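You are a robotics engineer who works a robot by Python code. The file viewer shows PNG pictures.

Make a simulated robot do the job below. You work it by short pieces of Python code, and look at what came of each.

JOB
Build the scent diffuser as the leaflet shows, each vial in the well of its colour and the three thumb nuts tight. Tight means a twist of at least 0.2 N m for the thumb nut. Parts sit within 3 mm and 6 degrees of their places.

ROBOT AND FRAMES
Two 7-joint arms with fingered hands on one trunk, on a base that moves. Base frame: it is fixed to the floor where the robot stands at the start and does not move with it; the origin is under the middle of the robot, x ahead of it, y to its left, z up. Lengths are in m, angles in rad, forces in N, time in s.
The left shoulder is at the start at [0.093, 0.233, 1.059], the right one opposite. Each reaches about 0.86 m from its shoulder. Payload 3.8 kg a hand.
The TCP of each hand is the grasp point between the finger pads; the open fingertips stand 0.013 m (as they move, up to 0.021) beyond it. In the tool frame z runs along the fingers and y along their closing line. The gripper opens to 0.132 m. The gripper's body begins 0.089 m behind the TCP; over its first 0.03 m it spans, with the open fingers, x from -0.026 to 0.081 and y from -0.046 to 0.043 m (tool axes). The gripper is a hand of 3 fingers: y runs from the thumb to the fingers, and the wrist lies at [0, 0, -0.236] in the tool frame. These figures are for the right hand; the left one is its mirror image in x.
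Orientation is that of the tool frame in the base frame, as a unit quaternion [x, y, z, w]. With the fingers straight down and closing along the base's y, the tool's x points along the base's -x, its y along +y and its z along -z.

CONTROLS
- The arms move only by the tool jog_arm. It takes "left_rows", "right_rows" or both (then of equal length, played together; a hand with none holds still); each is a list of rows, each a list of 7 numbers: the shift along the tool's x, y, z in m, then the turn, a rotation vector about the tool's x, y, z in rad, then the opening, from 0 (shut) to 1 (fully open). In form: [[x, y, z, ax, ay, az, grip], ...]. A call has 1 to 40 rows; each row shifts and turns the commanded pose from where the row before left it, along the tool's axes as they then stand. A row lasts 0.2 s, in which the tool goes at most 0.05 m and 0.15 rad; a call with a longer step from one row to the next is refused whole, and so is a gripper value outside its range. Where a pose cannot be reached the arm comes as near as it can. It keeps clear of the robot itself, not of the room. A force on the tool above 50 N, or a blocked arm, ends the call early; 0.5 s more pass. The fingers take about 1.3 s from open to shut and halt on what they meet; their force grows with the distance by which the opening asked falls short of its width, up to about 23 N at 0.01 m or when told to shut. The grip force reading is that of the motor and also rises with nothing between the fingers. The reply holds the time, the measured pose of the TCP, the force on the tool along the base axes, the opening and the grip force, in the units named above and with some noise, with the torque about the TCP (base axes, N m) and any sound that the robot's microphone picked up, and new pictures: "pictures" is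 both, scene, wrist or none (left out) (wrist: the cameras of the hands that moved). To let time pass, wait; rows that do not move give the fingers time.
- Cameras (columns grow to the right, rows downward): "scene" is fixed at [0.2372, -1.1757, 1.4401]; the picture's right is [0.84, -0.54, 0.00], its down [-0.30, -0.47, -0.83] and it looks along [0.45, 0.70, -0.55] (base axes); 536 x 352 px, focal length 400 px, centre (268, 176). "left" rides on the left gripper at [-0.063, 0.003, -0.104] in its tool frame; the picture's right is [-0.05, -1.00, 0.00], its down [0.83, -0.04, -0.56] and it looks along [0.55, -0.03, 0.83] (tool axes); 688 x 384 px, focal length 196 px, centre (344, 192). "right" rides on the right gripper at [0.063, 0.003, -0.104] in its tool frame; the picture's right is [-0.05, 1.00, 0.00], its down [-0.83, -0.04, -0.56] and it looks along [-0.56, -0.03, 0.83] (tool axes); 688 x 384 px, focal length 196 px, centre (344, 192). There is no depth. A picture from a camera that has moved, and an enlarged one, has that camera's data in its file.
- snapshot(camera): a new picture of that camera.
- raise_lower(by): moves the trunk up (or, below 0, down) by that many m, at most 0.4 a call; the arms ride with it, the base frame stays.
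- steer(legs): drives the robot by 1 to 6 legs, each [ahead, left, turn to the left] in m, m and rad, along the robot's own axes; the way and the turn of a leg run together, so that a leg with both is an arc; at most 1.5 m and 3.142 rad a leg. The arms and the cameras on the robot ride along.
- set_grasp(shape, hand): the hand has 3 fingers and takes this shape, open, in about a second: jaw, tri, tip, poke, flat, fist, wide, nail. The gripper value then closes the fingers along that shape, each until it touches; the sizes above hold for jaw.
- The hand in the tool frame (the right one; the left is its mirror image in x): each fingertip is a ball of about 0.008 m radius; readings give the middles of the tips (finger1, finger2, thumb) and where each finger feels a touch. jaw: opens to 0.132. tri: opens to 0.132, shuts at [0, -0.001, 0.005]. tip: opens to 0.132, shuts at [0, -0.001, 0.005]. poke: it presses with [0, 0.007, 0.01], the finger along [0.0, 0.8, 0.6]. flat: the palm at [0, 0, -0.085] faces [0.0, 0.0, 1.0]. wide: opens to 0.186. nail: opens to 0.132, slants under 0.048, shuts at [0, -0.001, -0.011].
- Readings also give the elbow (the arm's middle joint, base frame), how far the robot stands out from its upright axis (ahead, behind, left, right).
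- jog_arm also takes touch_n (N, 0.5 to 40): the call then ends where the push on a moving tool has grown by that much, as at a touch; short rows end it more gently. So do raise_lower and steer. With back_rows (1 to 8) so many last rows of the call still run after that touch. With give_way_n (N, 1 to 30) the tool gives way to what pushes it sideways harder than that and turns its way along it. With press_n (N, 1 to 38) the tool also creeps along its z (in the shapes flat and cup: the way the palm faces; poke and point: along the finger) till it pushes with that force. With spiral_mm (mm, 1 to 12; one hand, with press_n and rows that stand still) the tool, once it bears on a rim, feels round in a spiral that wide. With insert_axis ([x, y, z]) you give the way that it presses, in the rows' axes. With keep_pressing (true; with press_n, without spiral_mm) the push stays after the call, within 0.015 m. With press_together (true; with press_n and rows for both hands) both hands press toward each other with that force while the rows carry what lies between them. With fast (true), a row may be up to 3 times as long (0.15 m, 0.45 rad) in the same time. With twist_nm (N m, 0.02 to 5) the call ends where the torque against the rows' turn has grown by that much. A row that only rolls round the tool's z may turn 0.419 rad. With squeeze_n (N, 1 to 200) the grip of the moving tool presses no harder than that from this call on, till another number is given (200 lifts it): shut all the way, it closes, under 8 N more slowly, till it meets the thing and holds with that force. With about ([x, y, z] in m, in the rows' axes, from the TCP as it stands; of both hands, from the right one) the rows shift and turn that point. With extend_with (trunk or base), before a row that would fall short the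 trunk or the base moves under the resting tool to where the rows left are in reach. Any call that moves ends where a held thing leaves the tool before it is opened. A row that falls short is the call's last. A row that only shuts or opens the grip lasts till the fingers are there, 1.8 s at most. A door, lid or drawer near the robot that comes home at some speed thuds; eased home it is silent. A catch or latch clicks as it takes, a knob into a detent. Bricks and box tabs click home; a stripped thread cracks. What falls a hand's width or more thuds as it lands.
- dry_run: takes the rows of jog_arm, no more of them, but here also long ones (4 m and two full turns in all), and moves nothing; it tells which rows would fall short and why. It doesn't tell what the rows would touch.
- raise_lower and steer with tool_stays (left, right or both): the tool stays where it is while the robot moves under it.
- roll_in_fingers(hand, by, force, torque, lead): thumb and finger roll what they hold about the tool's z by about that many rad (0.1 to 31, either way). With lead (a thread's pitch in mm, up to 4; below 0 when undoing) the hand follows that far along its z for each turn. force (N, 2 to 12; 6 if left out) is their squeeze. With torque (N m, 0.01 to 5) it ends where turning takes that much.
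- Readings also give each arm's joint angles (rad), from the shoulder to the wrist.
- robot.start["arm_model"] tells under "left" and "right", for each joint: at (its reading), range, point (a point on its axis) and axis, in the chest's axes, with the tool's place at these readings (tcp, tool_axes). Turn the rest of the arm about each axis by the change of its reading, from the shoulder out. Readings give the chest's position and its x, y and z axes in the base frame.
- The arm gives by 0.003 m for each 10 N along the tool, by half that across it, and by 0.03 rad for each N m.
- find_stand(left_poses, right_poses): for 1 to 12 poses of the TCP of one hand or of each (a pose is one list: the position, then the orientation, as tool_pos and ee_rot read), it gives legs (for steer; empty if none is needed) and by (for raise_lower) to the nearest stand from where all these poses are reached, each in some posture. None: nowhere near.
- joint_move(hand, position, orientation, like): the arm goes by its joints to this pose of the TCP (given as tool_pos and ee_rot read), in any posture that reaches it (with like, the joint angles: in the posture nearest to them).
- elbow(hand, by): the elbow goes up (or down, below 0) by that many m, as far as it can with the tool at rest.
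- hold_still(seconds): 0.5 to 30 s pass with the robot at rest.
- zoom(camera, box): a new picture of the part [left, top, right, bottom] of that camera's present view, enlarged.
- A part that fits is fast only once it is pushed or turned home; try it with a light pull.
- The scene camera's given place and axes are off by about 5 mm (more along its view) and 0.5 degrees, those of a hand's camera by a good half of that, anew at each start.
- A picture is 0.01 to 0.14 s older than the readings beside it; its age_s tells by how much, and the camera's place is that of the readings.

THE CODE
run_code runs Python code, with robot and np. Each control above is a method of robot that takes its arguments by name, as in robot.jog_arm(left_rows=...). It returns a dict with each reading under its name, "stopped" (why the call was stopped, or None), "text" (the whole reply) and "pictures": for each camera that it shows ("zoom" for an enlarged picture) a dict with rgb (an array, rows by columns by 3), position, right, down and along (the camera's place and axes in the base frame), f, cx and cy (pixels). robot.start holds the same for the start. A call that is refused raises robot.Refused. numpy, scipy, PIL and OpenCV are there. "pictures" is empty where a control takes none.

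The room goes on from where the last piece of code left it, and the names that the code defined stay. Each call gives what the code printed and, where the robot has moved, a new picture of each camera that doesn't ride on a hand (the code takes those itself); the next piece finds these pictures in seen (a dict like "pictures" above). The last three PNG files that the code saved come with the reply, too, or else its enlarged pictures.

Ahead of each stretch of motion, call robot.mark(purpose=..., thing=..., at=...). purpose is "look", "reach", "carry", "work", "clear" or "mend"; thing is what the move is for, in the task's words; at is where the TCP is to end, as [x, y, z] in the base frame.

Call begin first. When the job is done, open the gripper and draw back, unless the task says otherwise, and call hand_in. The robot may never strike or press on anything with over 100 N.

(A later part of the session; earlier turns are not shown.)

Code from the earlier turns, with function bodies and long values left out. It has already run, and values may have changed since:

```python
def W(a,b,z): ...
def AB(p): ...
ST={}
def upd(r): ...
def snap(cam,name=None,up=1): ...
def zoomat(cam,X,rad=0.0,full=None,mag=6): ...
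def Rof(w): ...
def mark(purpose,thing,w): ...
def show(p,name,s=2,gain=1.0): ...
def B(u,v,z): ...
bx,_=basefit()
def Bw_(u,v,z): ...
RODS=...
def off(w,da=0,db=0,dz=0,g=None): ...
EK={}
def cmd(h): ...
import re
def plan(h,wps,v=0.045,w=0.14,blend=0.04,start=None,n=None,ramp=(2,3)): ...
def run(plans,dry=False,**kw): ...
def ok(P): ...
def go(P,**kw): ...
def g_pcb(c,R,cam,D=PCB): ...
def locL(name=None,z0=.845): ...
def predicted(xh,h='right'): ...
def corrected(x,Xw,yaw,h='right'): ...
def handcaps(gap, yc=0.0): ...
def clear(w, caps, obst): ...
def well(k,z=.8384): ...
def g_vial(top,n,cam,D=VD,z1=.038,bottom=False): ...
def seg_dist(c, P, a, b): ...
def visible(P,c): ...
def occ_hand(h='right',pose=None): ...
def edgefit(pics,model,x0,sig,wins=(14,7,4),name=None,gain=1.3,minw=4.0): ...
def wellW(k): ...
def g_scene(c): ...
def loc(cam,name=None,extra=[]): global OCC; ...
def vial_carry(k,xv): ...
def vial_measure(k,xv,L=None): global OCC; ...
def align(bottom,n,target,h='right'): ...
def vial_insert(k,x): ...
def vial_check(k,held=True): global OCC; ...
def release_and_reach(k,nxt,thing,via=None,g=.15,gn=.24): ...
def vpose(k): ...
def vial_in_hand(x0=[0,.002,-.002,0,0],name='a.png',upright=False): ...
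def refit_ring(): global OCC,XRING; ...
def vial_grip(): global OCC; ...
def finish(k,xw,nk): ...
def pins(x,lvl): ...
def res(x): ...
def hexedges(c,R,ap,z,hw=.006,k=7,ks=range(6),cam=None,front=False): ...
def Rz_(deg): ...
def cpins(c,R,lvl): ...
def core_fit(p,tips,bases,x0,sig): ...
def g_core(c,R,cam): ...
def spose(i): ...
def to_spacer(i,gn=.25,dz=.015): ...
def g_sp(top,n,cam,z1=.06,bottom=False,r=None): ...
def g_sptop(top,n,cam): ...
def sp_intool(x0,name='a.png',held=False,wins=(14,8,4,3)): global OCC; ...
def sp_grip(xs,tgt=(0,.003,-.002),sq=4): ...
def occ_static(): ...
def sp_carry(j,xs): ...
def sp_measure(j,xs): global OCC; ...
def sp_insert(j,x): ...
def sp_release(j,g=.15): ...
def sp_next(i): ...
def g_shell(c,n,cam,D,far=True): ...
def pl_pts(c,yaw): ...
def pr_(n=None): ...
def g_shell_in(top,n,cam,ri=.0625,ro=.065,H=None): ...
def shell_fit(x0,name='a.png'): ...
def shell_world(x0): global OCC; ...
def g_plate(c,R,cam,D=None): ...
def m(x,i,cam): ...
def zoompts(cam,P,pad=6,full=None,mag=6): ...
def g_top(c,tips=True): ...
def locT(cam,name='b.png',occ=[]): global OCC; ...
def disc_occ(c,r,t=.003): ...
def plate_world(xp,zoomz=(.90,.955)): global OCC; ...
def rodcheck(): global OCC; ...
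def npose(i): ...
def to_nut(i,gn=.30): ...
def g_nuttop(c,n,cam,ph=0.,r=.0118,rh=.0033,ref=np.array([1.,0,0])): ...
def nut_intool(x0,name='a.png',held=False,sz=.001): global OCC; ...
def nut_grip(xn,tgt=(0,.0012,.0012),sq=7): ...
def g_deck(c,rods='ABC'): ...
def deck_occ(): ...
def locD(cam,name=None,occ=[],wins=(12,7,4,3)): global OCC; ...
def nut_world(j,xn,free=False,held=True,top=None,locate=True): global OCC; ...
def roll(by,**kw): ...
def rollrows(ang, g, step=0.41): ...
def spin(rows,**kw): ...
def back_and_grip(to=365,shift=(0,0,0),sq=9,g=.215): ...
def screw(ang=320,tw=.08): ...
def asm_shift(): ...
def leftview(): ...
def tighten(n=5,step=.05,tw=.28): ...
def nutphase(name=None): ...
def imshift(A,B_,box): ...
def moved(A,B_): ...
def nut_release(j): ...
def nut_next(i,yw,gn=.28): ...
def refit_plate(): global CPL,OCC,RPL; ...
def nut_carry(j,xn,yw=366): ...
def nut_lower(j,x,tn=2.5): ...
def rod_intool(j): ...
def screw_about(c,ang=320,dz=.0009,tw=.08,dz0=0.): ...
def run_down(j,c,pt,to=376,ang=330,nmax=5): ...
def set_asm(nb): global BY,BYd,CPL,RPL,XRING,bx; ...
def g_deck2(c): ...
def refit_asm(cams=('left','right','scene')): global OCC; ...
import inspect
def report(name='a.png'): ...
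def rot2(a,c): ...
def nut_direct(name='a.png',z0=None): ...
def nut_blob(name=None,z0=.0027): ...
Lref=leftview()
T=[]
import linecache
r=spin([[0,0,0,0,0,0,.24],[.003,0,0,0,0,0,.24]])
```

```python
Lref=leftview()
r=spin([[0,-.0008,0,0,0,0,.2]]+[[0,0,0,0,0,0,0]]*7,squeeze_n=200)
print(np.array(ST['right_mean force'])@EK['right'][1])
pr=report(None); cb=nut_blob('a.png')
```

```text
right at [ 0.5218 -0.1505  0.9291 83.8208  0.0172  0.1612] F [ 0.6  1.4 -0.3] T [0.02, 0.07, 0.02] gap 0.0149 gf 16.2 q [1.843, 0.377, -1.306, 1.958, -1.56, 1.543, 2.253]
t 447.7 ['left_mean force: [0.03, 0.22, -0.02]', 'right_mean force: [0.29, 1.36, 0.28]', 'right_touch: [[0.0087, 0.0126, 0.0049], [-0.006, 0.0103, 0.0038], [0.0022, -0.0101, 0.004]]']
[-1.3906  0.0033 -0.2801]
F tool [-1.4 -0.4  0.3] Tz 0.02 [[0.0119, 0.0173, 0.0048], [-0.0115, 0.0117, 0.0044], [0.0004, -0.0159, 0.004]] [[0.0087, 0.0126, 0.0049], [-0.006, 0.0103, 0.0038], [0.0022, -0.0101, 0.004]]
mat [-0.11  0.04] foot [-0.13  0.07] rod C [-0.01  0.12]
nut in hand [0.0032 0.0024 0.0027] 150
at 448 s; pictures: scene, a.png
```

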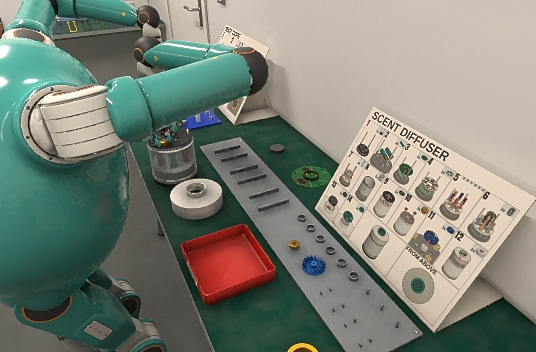

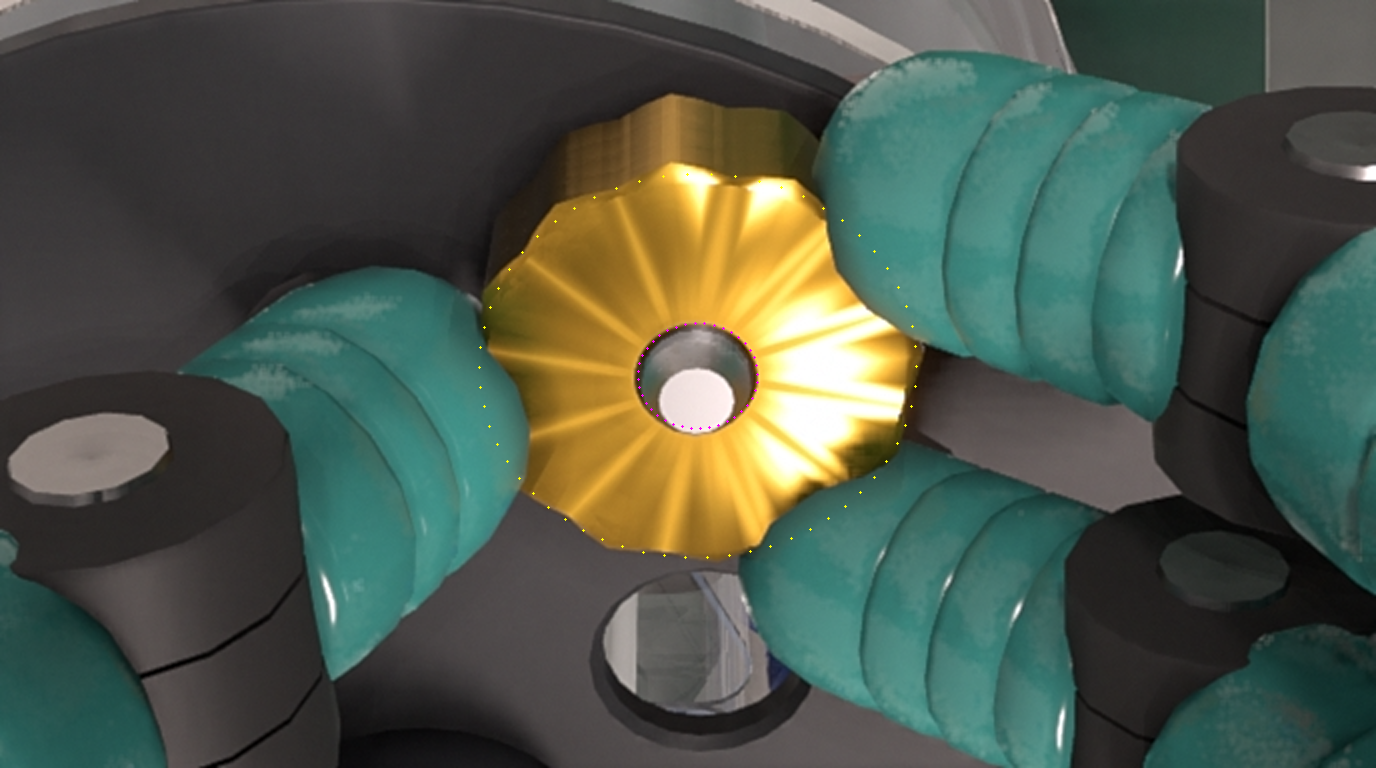

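```python
mark('work','thumb nut',cmd('right'))
r=spin([[0,0,0,0,0,0,0]]*3,squeeze_n=22)
print(np.array(ST['right_mean force'])@EK['right'][1]); cb=nut_blob()
if ST['right_finger_force']>20 and cb[0]<.0045:
    r=spin([[.0006,0,0,0,0,.08,0]]*2+[[0,0,0,0,0,.06,0]],twist_nm=.26); print(r['stopped'])
pr=report(None); cb=nut_blob('a.png')
```

```text
right at [ 0.5218 -0.1505  0.9291 83.9099  0.0171  0.1611] F [-0.   1.4 -0.4] T [0.0, 0.04, 0.08] gap 0.015 gf 15.7 q [1.843, 0.377, -1.306, 1.958, -1.56, 1.543, 2.253]
t 448.4 ['left_mean force: [0.39, 0.14, 0.33]', 'right_mean force: [0.2, 1.85, -0.15]', 'right_touch: [[0.0093, 0.0122, 0.0046], [-0.0065, 0.0098, 0.0036], [0.0021, -0.0097, 0.0041]]']
[-1.8508  0.193   0.1495]
nut in hand [0.0032 0.0024 0.0027] 143
F tool [-1.4  0.2  0.4] Tz 0.08 [[0.0119, 0.0173, 0.0048], [-0.0115, 0.0117, 0.0044], [0.0004, -0.0159, 0.004]] [[0.0093, 0.0122, 0.0046], [-0.0065, 0.0098, 0.0036], [0.0021, -0.0097, 0.0041]]
mat [-0.12  0.11] foot [-0.05  0.11] rod C [-0.    0.17]
nut in hand [0.0032 0.0024 0.0027] 147
at 448 s; pictures: scene, a.png
```

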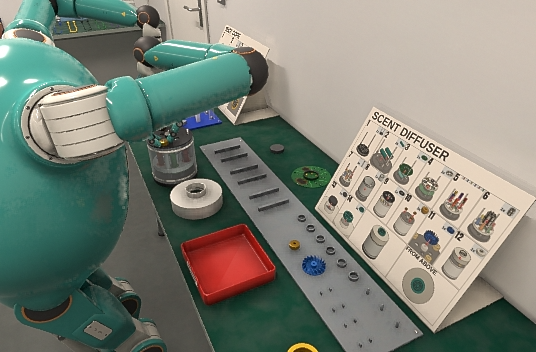

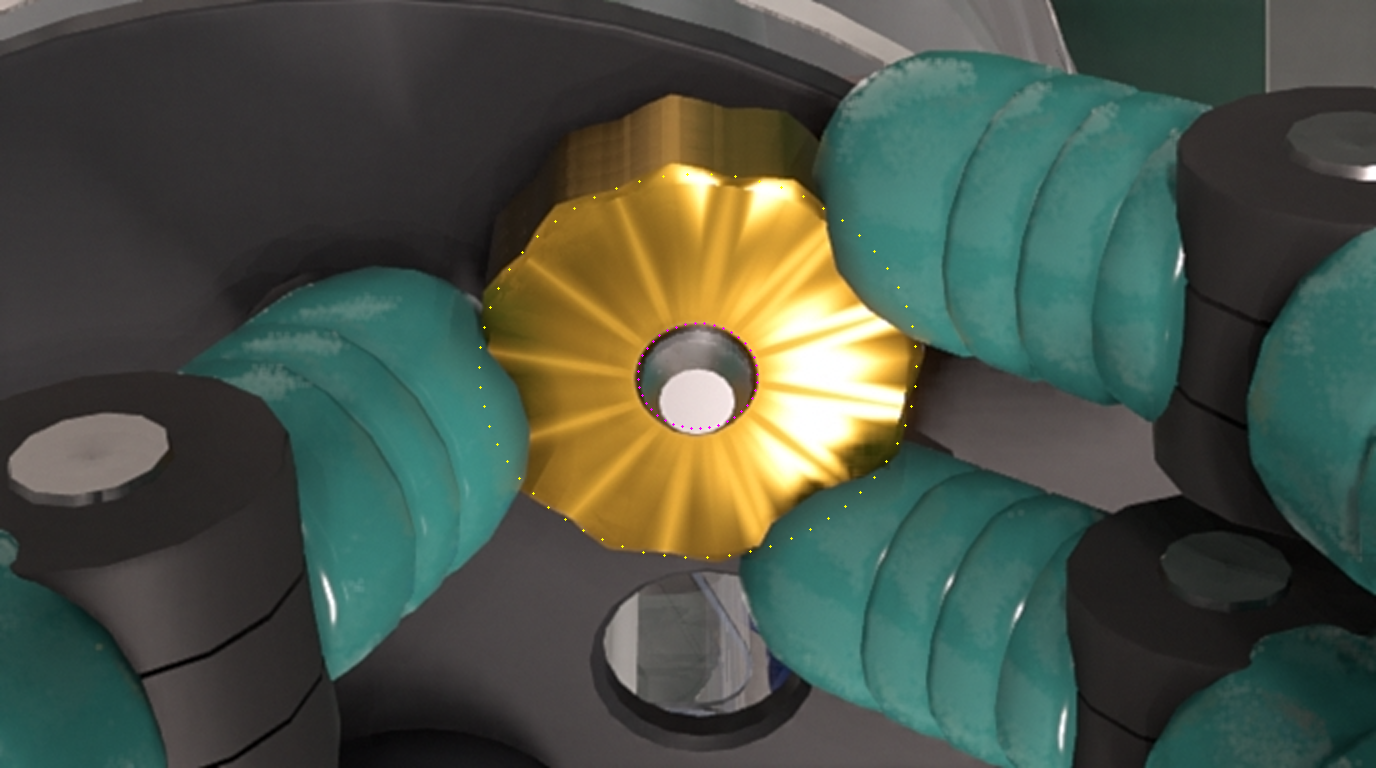

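```python
refit_asm(); print(bx)
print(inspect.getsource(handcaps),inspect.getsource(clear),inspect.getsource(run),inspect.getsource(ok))
spot=B(.030,.027,.9137)
for yw,tl in((86,14),(86,20),(70,14),(70,22),(55,18)):
    w=np.array([spot[0],spot[1],.932,yw,0,tl,0])
    P=plan('left',[(spot[0],spot[1]+.04,.962,yw,0,tl,0),off(w,dz=.012,g=0),w],blend=[.03,.01])
    print(yw,tl,len(P),ok({'left':P}))
```

```text
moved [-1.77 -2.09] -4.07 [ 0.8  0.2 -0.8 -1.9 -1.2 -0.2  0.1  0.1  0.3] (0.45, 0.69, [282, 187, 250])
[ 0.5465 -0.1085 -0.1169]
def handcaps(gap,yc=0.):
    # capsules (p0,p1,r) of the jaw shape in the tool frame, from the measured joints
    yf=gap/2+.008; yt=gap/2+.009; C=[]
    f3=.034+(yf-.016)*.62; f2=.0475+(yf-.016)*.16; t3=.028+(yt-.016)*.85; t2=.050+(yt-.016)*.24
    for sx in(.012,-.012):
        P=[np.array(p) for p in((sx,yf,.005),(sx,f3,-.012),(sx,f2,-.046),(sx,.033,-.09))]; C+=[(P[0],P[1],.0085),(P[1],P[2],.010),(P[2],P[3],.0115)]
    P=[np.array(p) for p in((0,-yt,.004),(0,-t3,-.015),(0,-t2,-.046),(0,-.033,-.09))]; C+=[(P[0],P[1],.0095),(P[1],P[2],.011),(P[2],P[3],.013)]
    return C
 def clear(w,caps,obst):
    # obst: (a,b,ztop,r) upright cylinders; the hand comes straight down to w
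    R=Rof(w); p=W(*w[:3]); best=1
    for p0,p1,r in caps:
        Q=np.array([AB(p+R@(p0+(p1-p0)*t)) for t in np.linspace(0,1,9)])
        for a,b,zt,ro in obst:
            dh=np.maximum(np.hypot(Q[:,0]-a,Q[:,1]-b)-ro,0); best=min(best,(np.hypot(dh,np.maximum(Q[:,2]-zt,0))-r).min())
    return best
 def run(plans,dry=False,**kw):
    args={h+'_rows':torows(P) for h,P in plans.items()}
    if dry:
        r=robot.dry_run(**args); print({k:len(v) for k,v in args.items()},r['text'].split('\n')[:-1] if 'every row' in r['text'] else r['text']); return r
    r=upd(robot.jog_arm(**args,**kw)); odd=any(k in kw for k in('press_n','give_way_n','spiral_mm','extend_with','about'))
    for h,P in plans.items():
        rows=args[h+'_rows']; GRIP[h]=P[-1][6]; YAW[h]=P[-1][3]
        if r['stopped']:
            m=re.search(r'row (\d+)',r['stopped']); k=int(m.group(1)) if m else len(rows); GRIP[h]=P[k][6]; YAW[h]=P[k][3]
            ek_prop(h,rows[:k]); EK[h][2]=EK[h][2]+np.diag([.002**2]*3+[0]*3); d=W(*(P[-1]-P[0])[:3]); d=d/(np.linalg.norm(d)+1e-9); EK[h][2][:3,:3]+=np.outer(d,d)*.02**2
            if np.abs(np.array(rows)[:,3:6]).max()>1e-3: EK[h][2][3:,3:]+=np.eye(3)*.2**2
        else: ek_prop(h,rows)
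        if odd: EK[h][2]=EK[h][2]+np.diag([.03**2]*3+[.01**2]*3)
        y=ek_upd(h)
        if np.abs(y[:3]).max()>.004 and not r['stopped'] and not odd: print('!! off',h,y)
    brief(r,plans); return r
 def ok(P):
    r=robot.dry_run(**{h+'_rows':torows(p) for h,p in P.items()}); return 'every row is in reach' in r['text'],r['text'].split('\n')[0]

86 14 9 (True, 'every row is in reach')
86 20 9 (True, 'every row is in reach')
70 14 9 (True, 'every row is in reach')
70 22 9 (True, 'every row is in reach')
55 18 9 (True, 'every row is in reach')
at 448 s; pictures: scene, a.png, b.png, c.png
```

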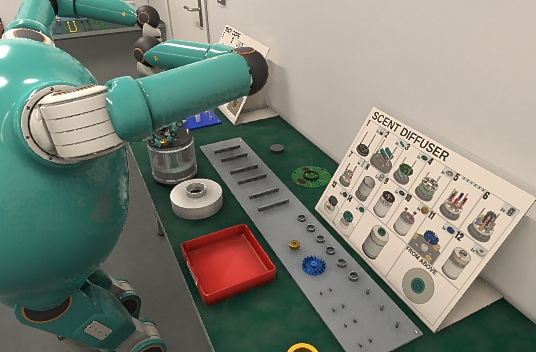

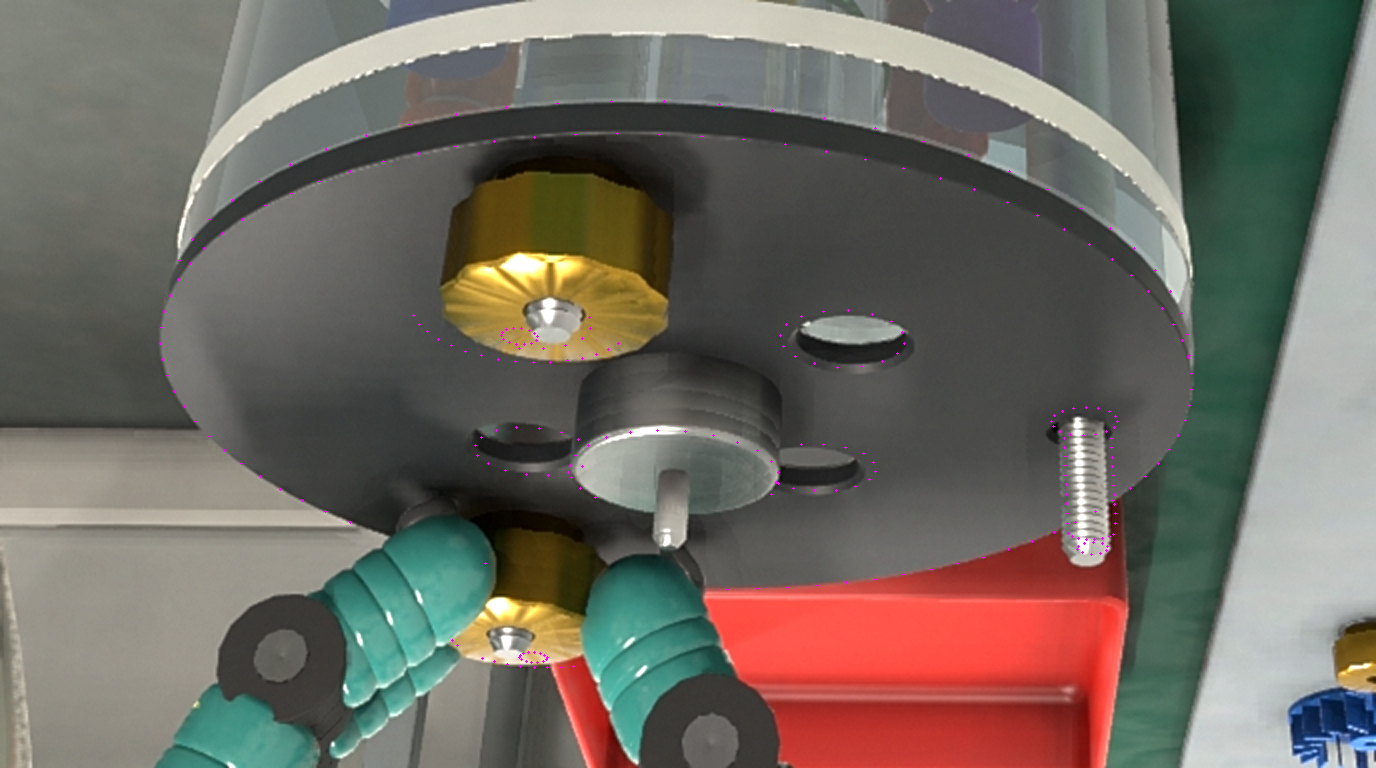

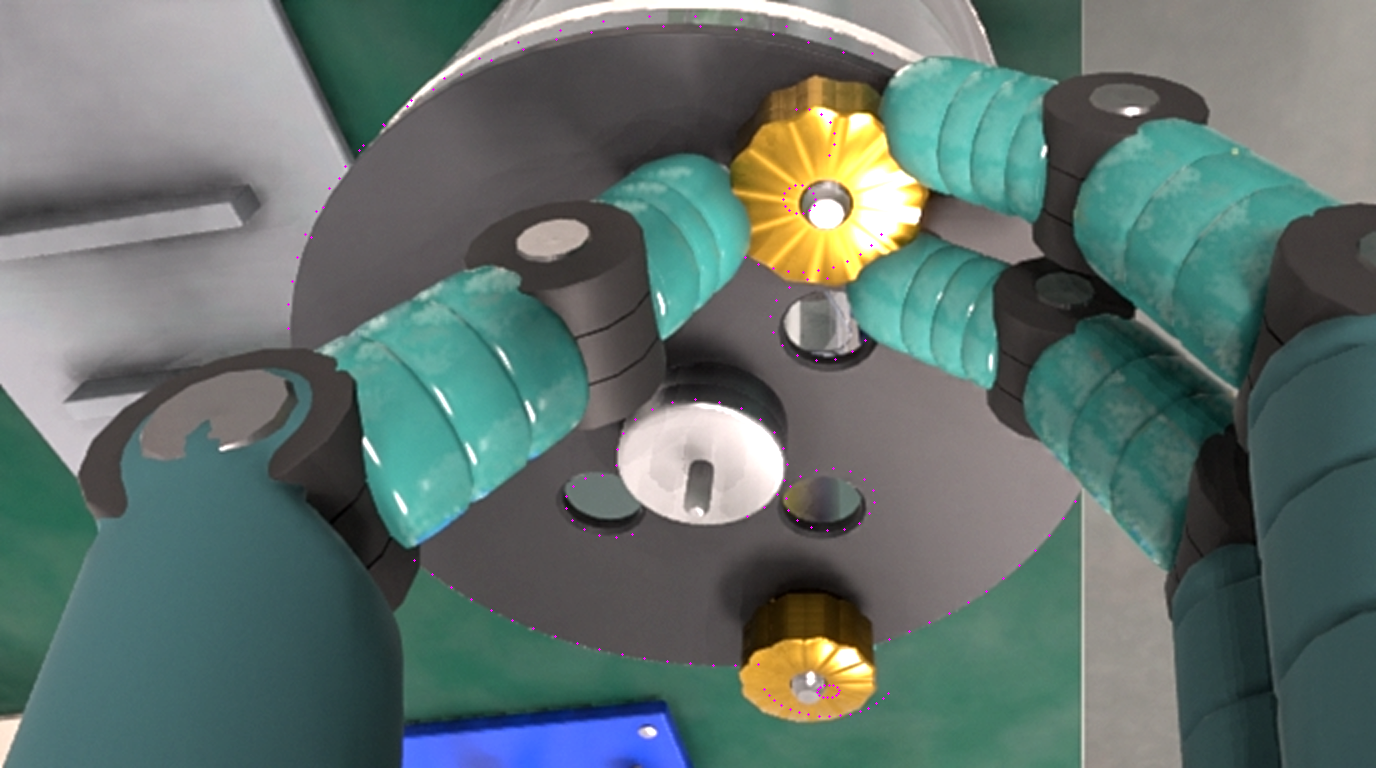

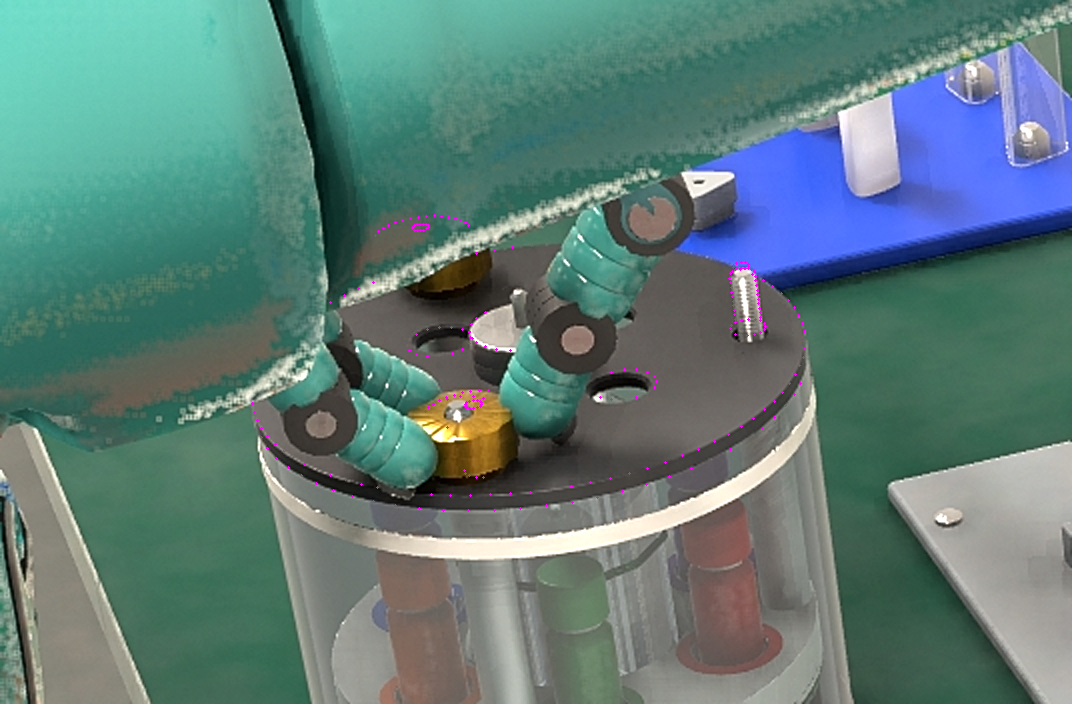

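```python
set_asm(np.array([.5465,-.1085,-.053]))
src=inspect.getsource(refit_asm).replace("def refit_asm(cams=('left','right','scene')):","def refit_asm(cams=('left','right','scene'),wins=(7,5,3),sy=.01):").replace("sig=[.002,.002,.03]","sig=[.002,.002,sy]").replace("wins=(14,9,5,3)","wins=wins")
exec(src)
refit_asm(); print(bx)
```

```text
moved [0.   0.15] -1.63 [ 0.7  0.1 -0.8 -1.4 -0.3 -0.7  0.1  0.   0.1] (0.44, 0.68, [280, 181, 248])
[ 0.5465 -0.1083 -0.0815]
at 448 s; pictures: a.png, b.png, c.png
```

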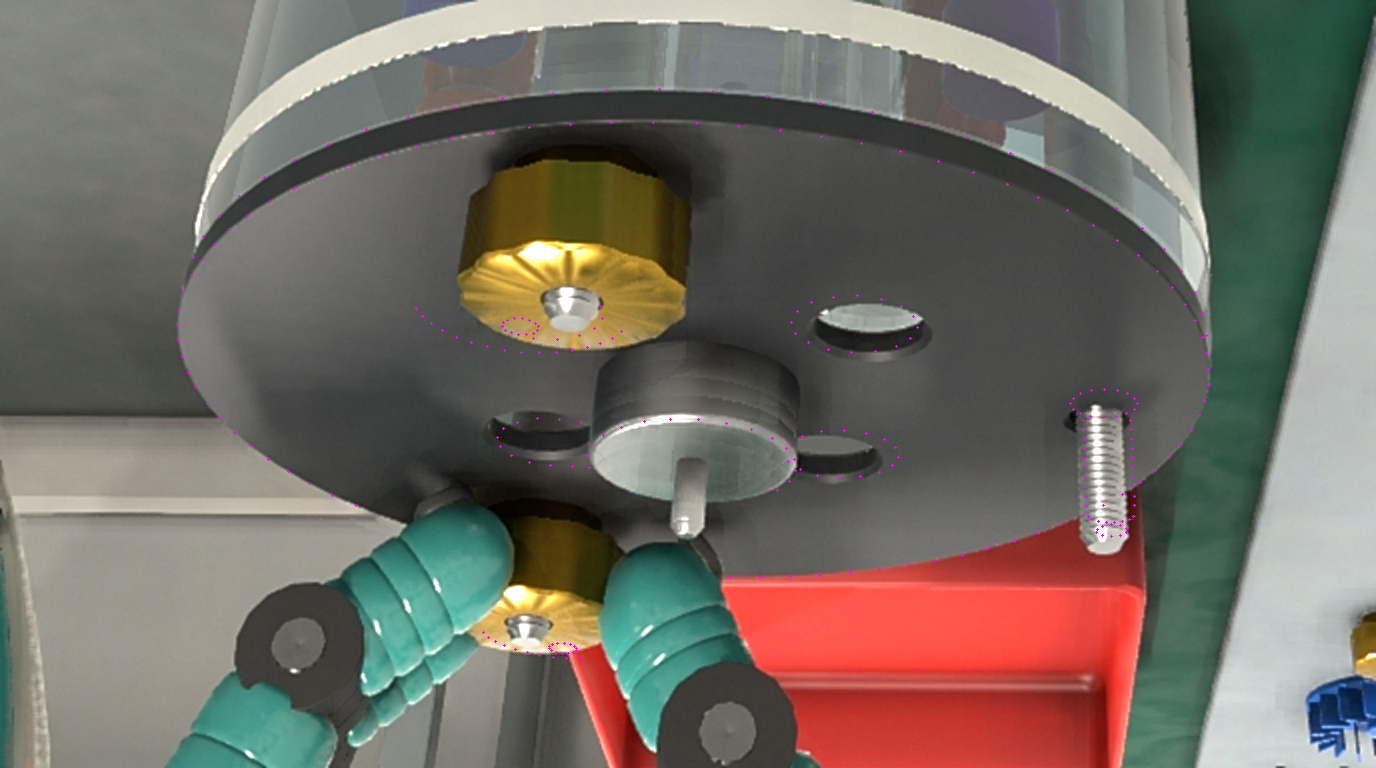

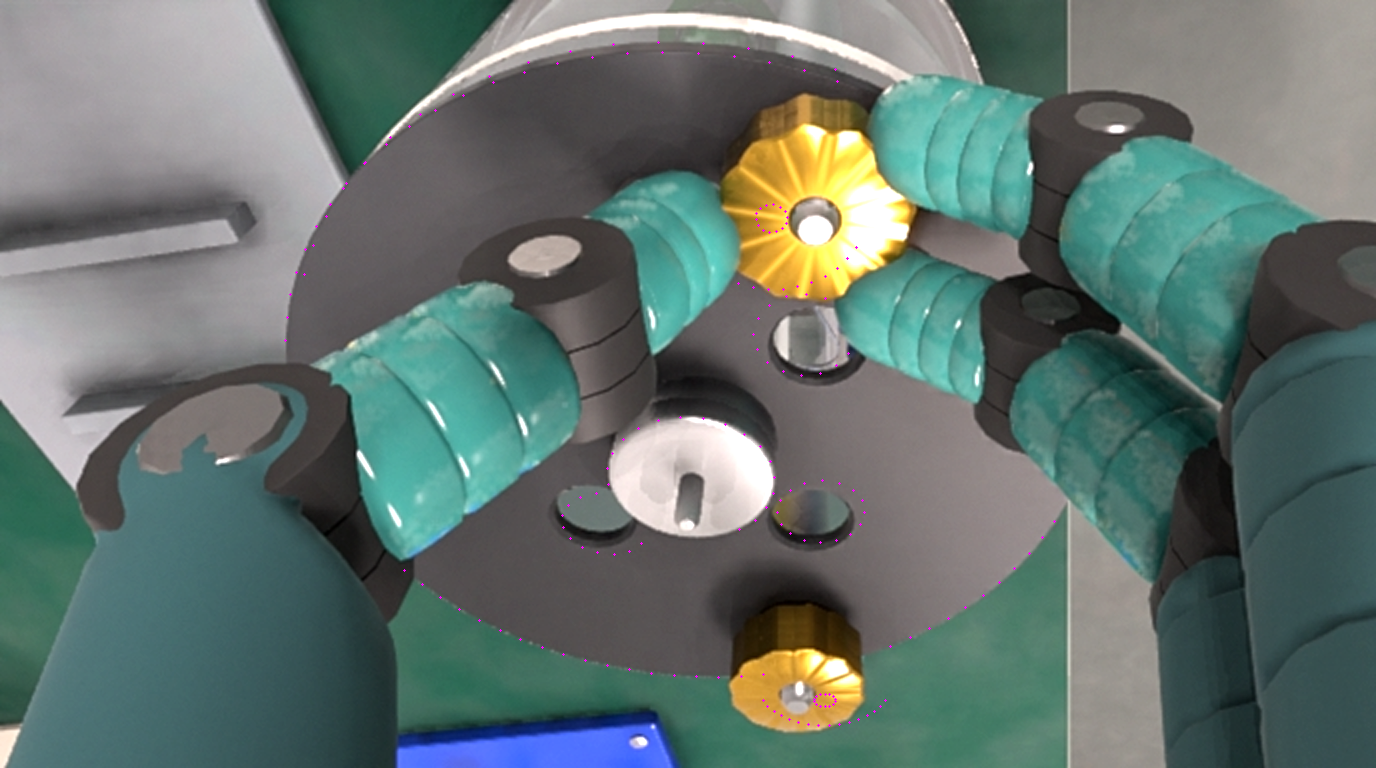

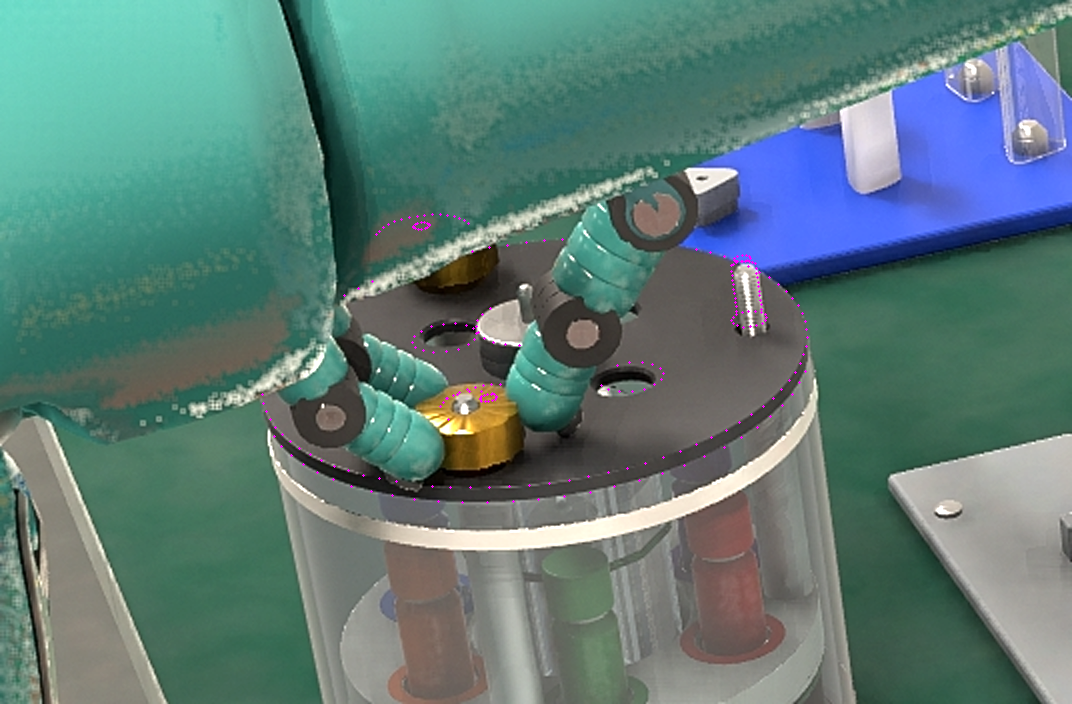

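```python
set_asm(np.array([.5465,-.1083,-.173]))
refit_asm(wins=(5,4,3),sy=.01); print(bx)
```

```text
moved [-0.05  0.02] -0.68 [ 0.8 -0.1 -0.7 -1.4 -0.5 -0.6  0.1  0.1  0.2] (0.72, 0.29, [275, 184, 247])
[ 0.5464 -0.1083 -0.1848]
at 448 s; pictures: a.png, b.png, c.png
```

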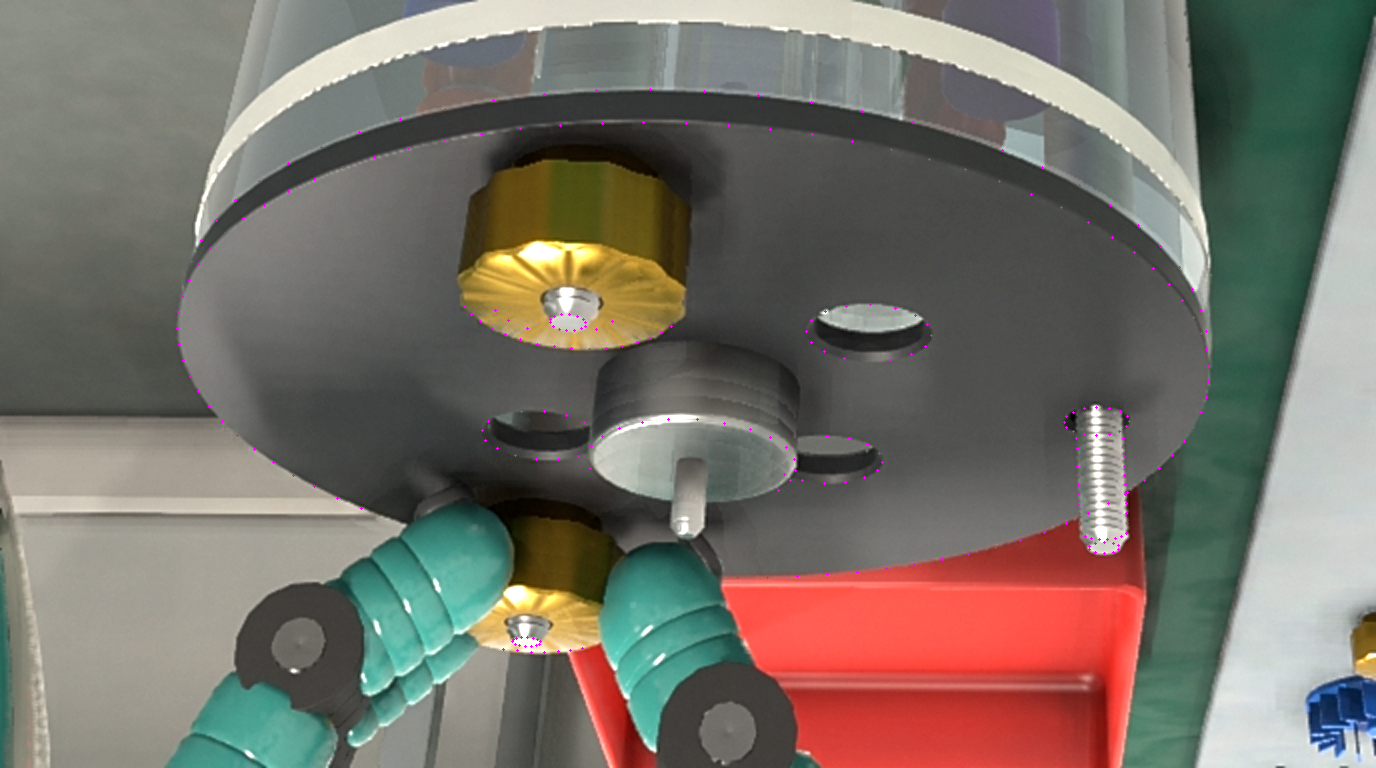

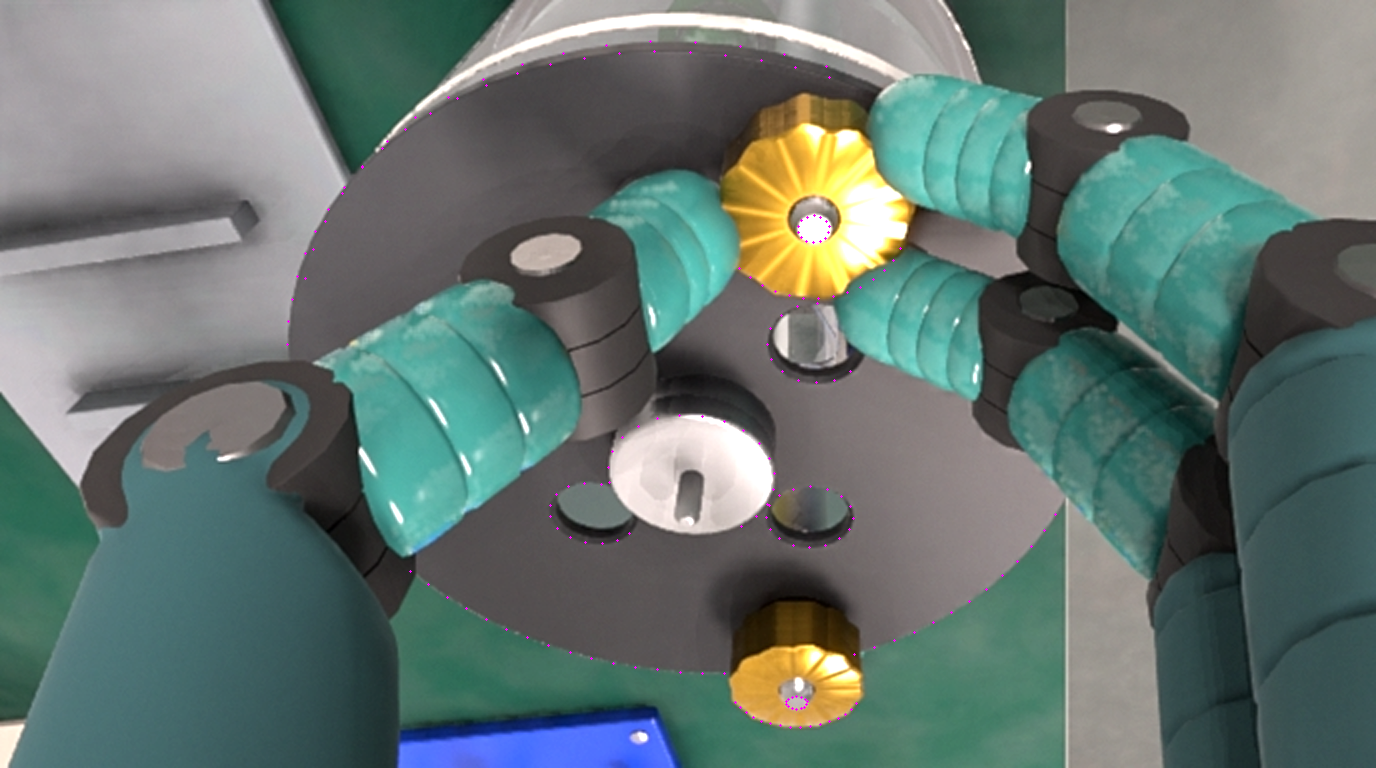

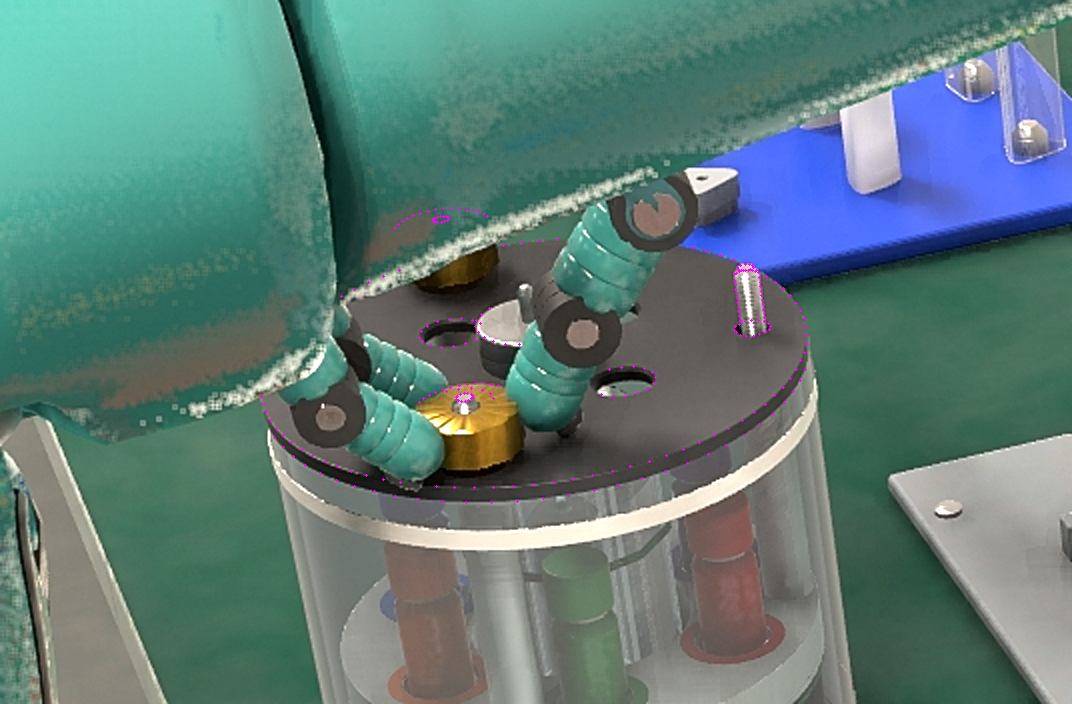

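```python
obs=[(*B(*RODS['A'],0)[:2],.9275,.012),(*B(*RODS['A'],0)[:2],.930,.003),(*B(*RODS['C'],0)[:2],.930,.003),(bx[0],bx[1],.924,.013),(bx[0],bx[1],.933,.002)]
for u,v in((.030,.027),(.031,.029),(.028,.030)):
  for yw in(60,76,86):
    s=B(u,v,0); w=np.array([s[0],s[1],.9305,yw,0,14,0])
    print(u,v,yw,[round(clear(w,handcaps(0),[o])*1000,1) for o in obs])
s=B(.031,.029,0); w=np.array([s[0],s[1],.934,76,0,14,0])
P=plan('left',[(s[0]+.003,s[1]+.06,.962,79,0,14,.1),(s[0]+.001,s[1]+.008,.958,76,0,14,0),w],v=.03,blend=[.03,.01])
print(len(P),ok({'left':P})); print(P.round(3))
print([round(clear(p,handcaps(p[6]*.186),obs)*1000) for p in P])
print(Rof(w)[:,2],AB(Rof(w)[:,2]))
```

```text
0.03 0.027 60 [np.float64(7.7), np.float64(14.1), np.float64(12.4), np.float64(4.6), np.float64(13.9)]
0.03 0.027 76 [np.float64(4.5), np.float64(9.7), np.float64(15.7), np.float64(4.5), np.float64(10.2)]
0.03 0.027 86 [np.float64(4.4), np.float64(9.6), np.float64(17.5), np.float64(4.6), np.float64(7.8)]
0.031 0.029 60 [np.float64(8.6), np.float64(15.2), np.float64(14.0), np.float64(6.6), np.float64(16.1)]
0.031 0.029 76 [np.float64(4.8), np.float64(10.2), np.float64(17.3), np.float64(6.1), np.float64(12.4)]
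0.031 0.029 86 [np.float64(4.4), np.float64(9.6), np.float64(18.9), np.float64(6.1), np.float64(9.5)]
0.028 0.03 60 [np.float64(6.5), np.float64(12.6), np.float64(15.8), np.float64(5.4), np.float64(15.4)]
0.028 0.03 76 [np.float64(3.1), np.float64(7.5), np.float64(19.2), np.float64(5.0), np.float64(12.0)]
0.028 0.03 86 [np.float64(2.8), np.float64(6.9), np.float64(21.1), np.float64(5.0), np.float64(9.7)]
10 (True, 'every row is in reach')
[[ 0.58   0.085  0.954 86.055  0.005 14.041  0.9  ]
 [ 0.581  0.076  0.955 85.473  0.005 14.038  0.834]
 [ 0.581  0.058  0.956 84.309  0.004 14.031  0.702]
 [ 0.583  0.03   0.958 82.563  0.003 14.021  0.504]
 [ 0.584  0.003  0.96  80.815  0.001 14.011  0.306]
 [ 0.585 -0.026  0.961 78.981  0.    14.002  0.132]
 [ 0.584 -0.056  0.96  77.231  0.    14.     0.041]
 [ 0.583 -0.077  0.954 76.085  0.    14.     0.003]
 [ 0.583 -0.083  0.941 76.     0.    14.     0.   ]
 [ 0.582 -0.085  0.934 76.     0.    14.     0.   ]]
[126, 116, 96, 68, 43, 29, 28, 24, 14, 8]
[-0.0827 -0.2273 -0.9703] [-0.0585 -0.2347 -0.9703]
at 448 s; pictures: scene
```

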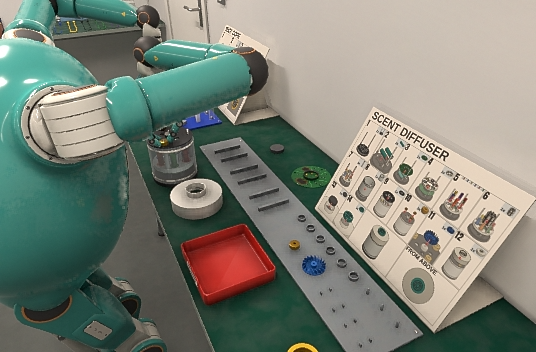

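```python
s=B(.032,.029,0); wL=np.array([s[0],s[1],.9355,62,0,14,0]); WIT=np.r_[cmd('left'),.9]
mark('reach','motor plate, to hold the diffuser still',wL)
P=plan('left',[(s[0]+.001,s[1]+.09,.96,74,0,14,0),(s[0]+.002,s[1]+.006,.957,62,0,14,0),wL],v=.026,blend=[.03,.012])
print(len(P),[round(clear(p,handcaps(max(P[max(k-2,0)][6],0)*.186),obs)*1000) for k,p in enumerate(P)])
r=go({'left':P})
print(ST['left_fingertips'])
show(zoomat('right',W(*wL[:2],.92),.05),'a.png'); p=snap('left','b.png'); show(zoomat('scene',W(*wL[:2],.93),.06),'c.png')
```

```text
12 [126, 122, 115, 100, 82, 59, 36, 25, 28, 25, 14, 9]
left at [ 0.5841 -0.0829  0.9411 61.6538 -1.3748 13.1708] F [ 0.4  5.3 19.6] T [0.76, 0.63, -0.21] gap 0.0677 gf 0.0 q [1.665, 1.199, -1.3, 2.131, -1.293, 1.356, 0.59]
t 451.1 ['left_touch: [[-0.0125, 0.0469, 0.0129], -, -]', 'right_touch: [[0.0095, 0.0124, 0.0055], [-0.0063, 0.0088, 0.0038], [0.0017, -0.0102, 0.0041]]']
[[-0.0118, 0.0457, 0.0027], [0.012, 0.0348, 0.0048], [0.0001, -0.0453, 0.0038]]
at 453 s; pictures: scene, a.png, b.png, c.png
```

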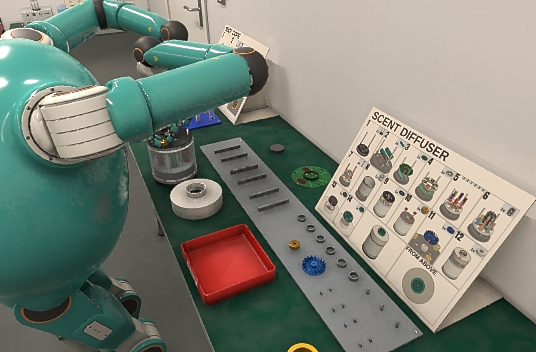

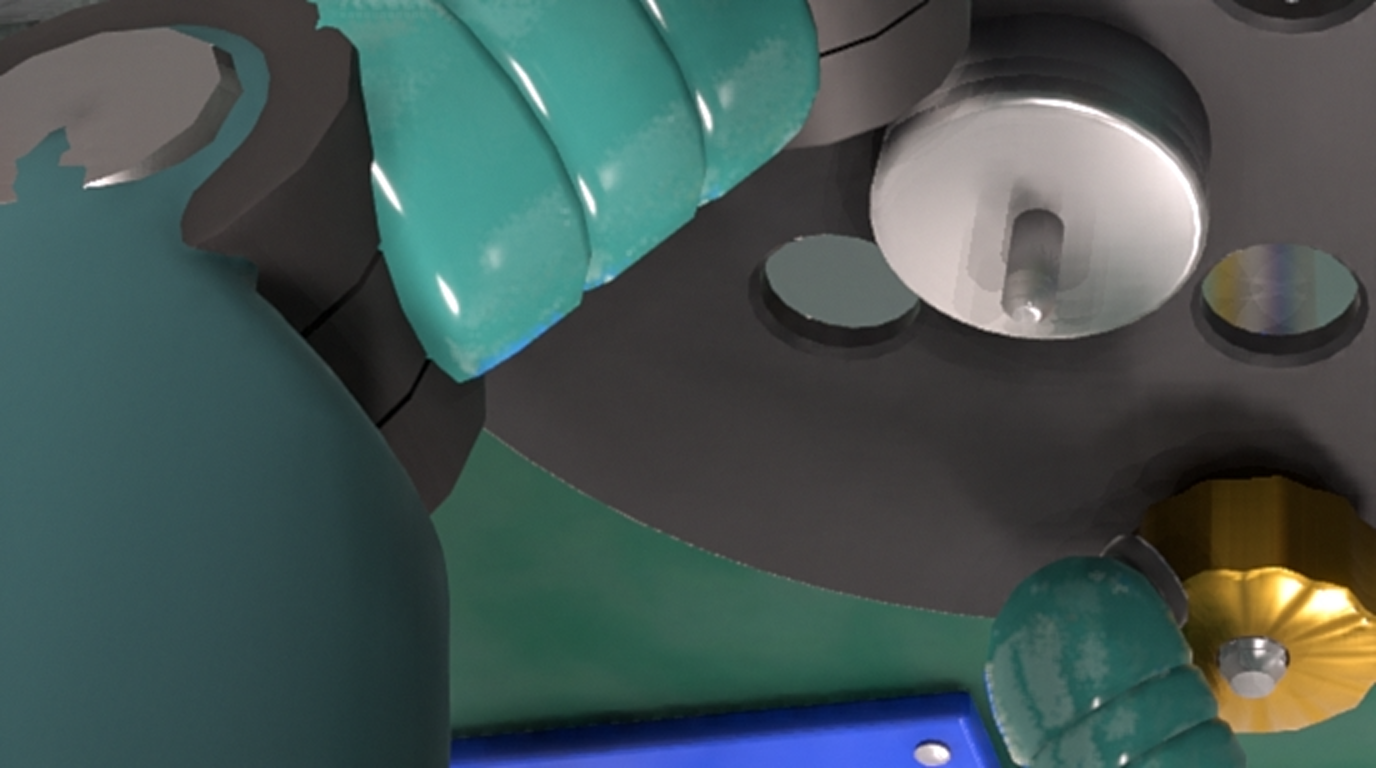

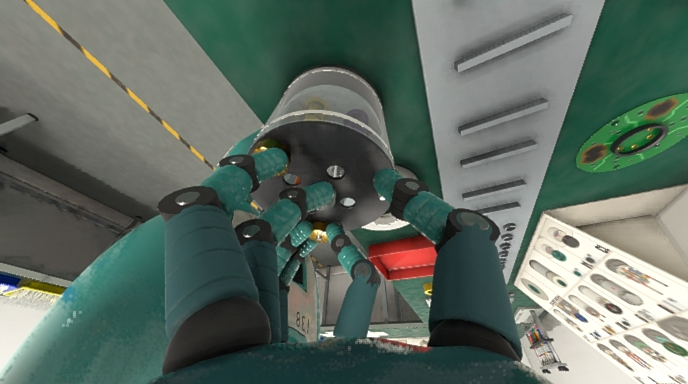

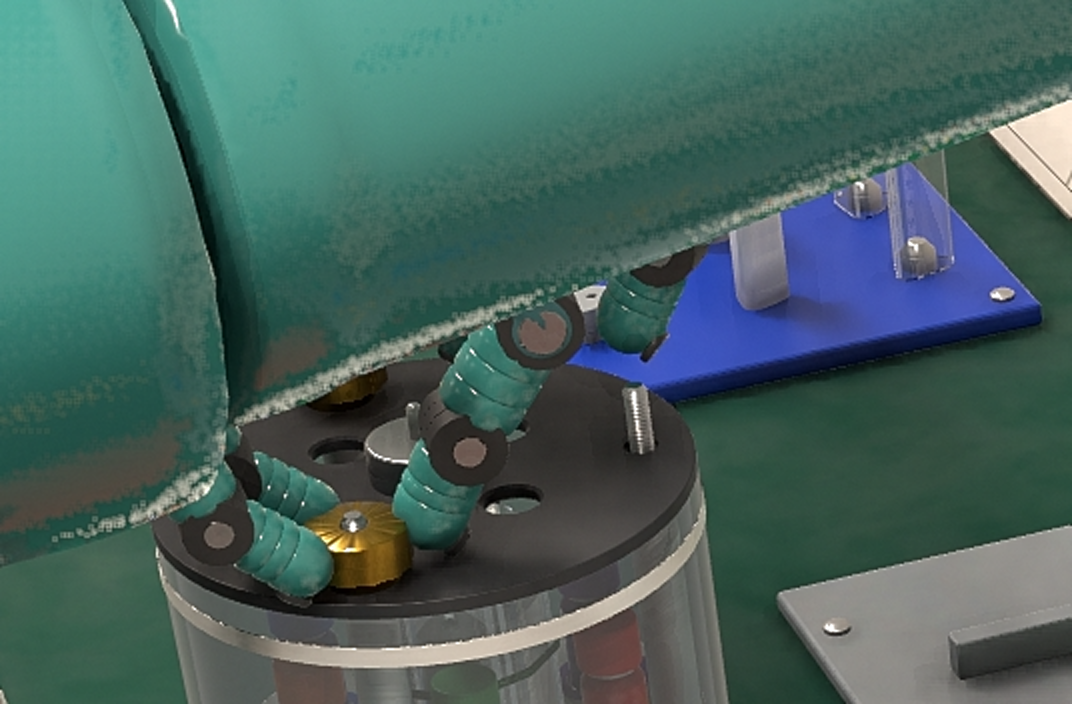

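```python
r=upd(robot.hold_still(seconds=.5)); print(r['text'])
show(zoomat('right',Bw_(*RODS['A'],.93),.03),'a.png'); show(zoomat('left',Bw_(*RODS['A'],.93),.03),'b.png'); cb=nut_blob('c.png')
```

```text
clock: 455.2
left_tool_pos: [0.5714, -0.1441, 0.9409]
left_ee_rot: [-0.465, 0.878, -0.04, -0.108]
left_force: [-1.8, 6.5, 16.8]
left_mean force: [-1.24, 6.51, 18.04]
left_wrist_torque: [0.68, 0.58, -0.18]
left_finger_gap: 0.0148
left_finger_force: 10.9
left_shape: wide
left_fingertips: [[-0.0122, 0.0449, 0.0022], [0.0113, 0.0016, 0.004], [0.0003, -0.0029, 0.0023]]
left_touch: [[-0.0133, 0.0448, 0.0121], -, -]
left_joint angles: [1.669, 1.199, -1.302, 2.133, -1.293, 1.36, 0.593]
left_elbow: [0.4795, 0.1638, 1.1993]
right_tool_pos: [0.503, -0.204, 0.929]
right_ee_rot: [-0.629, 0.778, -0.002, -0.001]
right_force: [1.0, 1.1, 0.1]
right_mean force: [1.69, 1.94, -0.03]
right_wrist_torque: [0.0, 0.06, 0.06]
right_finger_gap: 0.0149
right_finger_force: 22.3
right_shape: tip
right_fingertips: [[0.0121, 0.0154, 0.0043], [-0.0119, 0.0111, 0.004], [0.0004, -0.0159, 0.004]]
right_touch: [[0.0085, 0.0118, 0.0047], [-0.0066, 0.0086, 0.0045], [0.0021, -0.0097, 0.0039]]
right_joint angles: [1.847, 0.379, -1.304, 1.96, -1.559, 1.546, 2.255]
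right_elbow: [0.6113, -0.4803, 1.1732]
trunk travel left (down, up): [-0.45, 0.031]
robot x, y, heading: [0.2246, -0.3096, 0.074]
stands out: [0.451, 0.28, 0.52, 0.302]
chest position: [0.2303, -0.3075, 1.1536]
chest axes: [[0.9619, 0.0747, -0.263], [-0.0776, 0.997, -0.0005], [0.2622, 0.0208, 0.9648]]
nut in hand [0.0034 0.0022 0.0027] 141
at 457 s; pictures: scene, a.png, b.png, c.png
```

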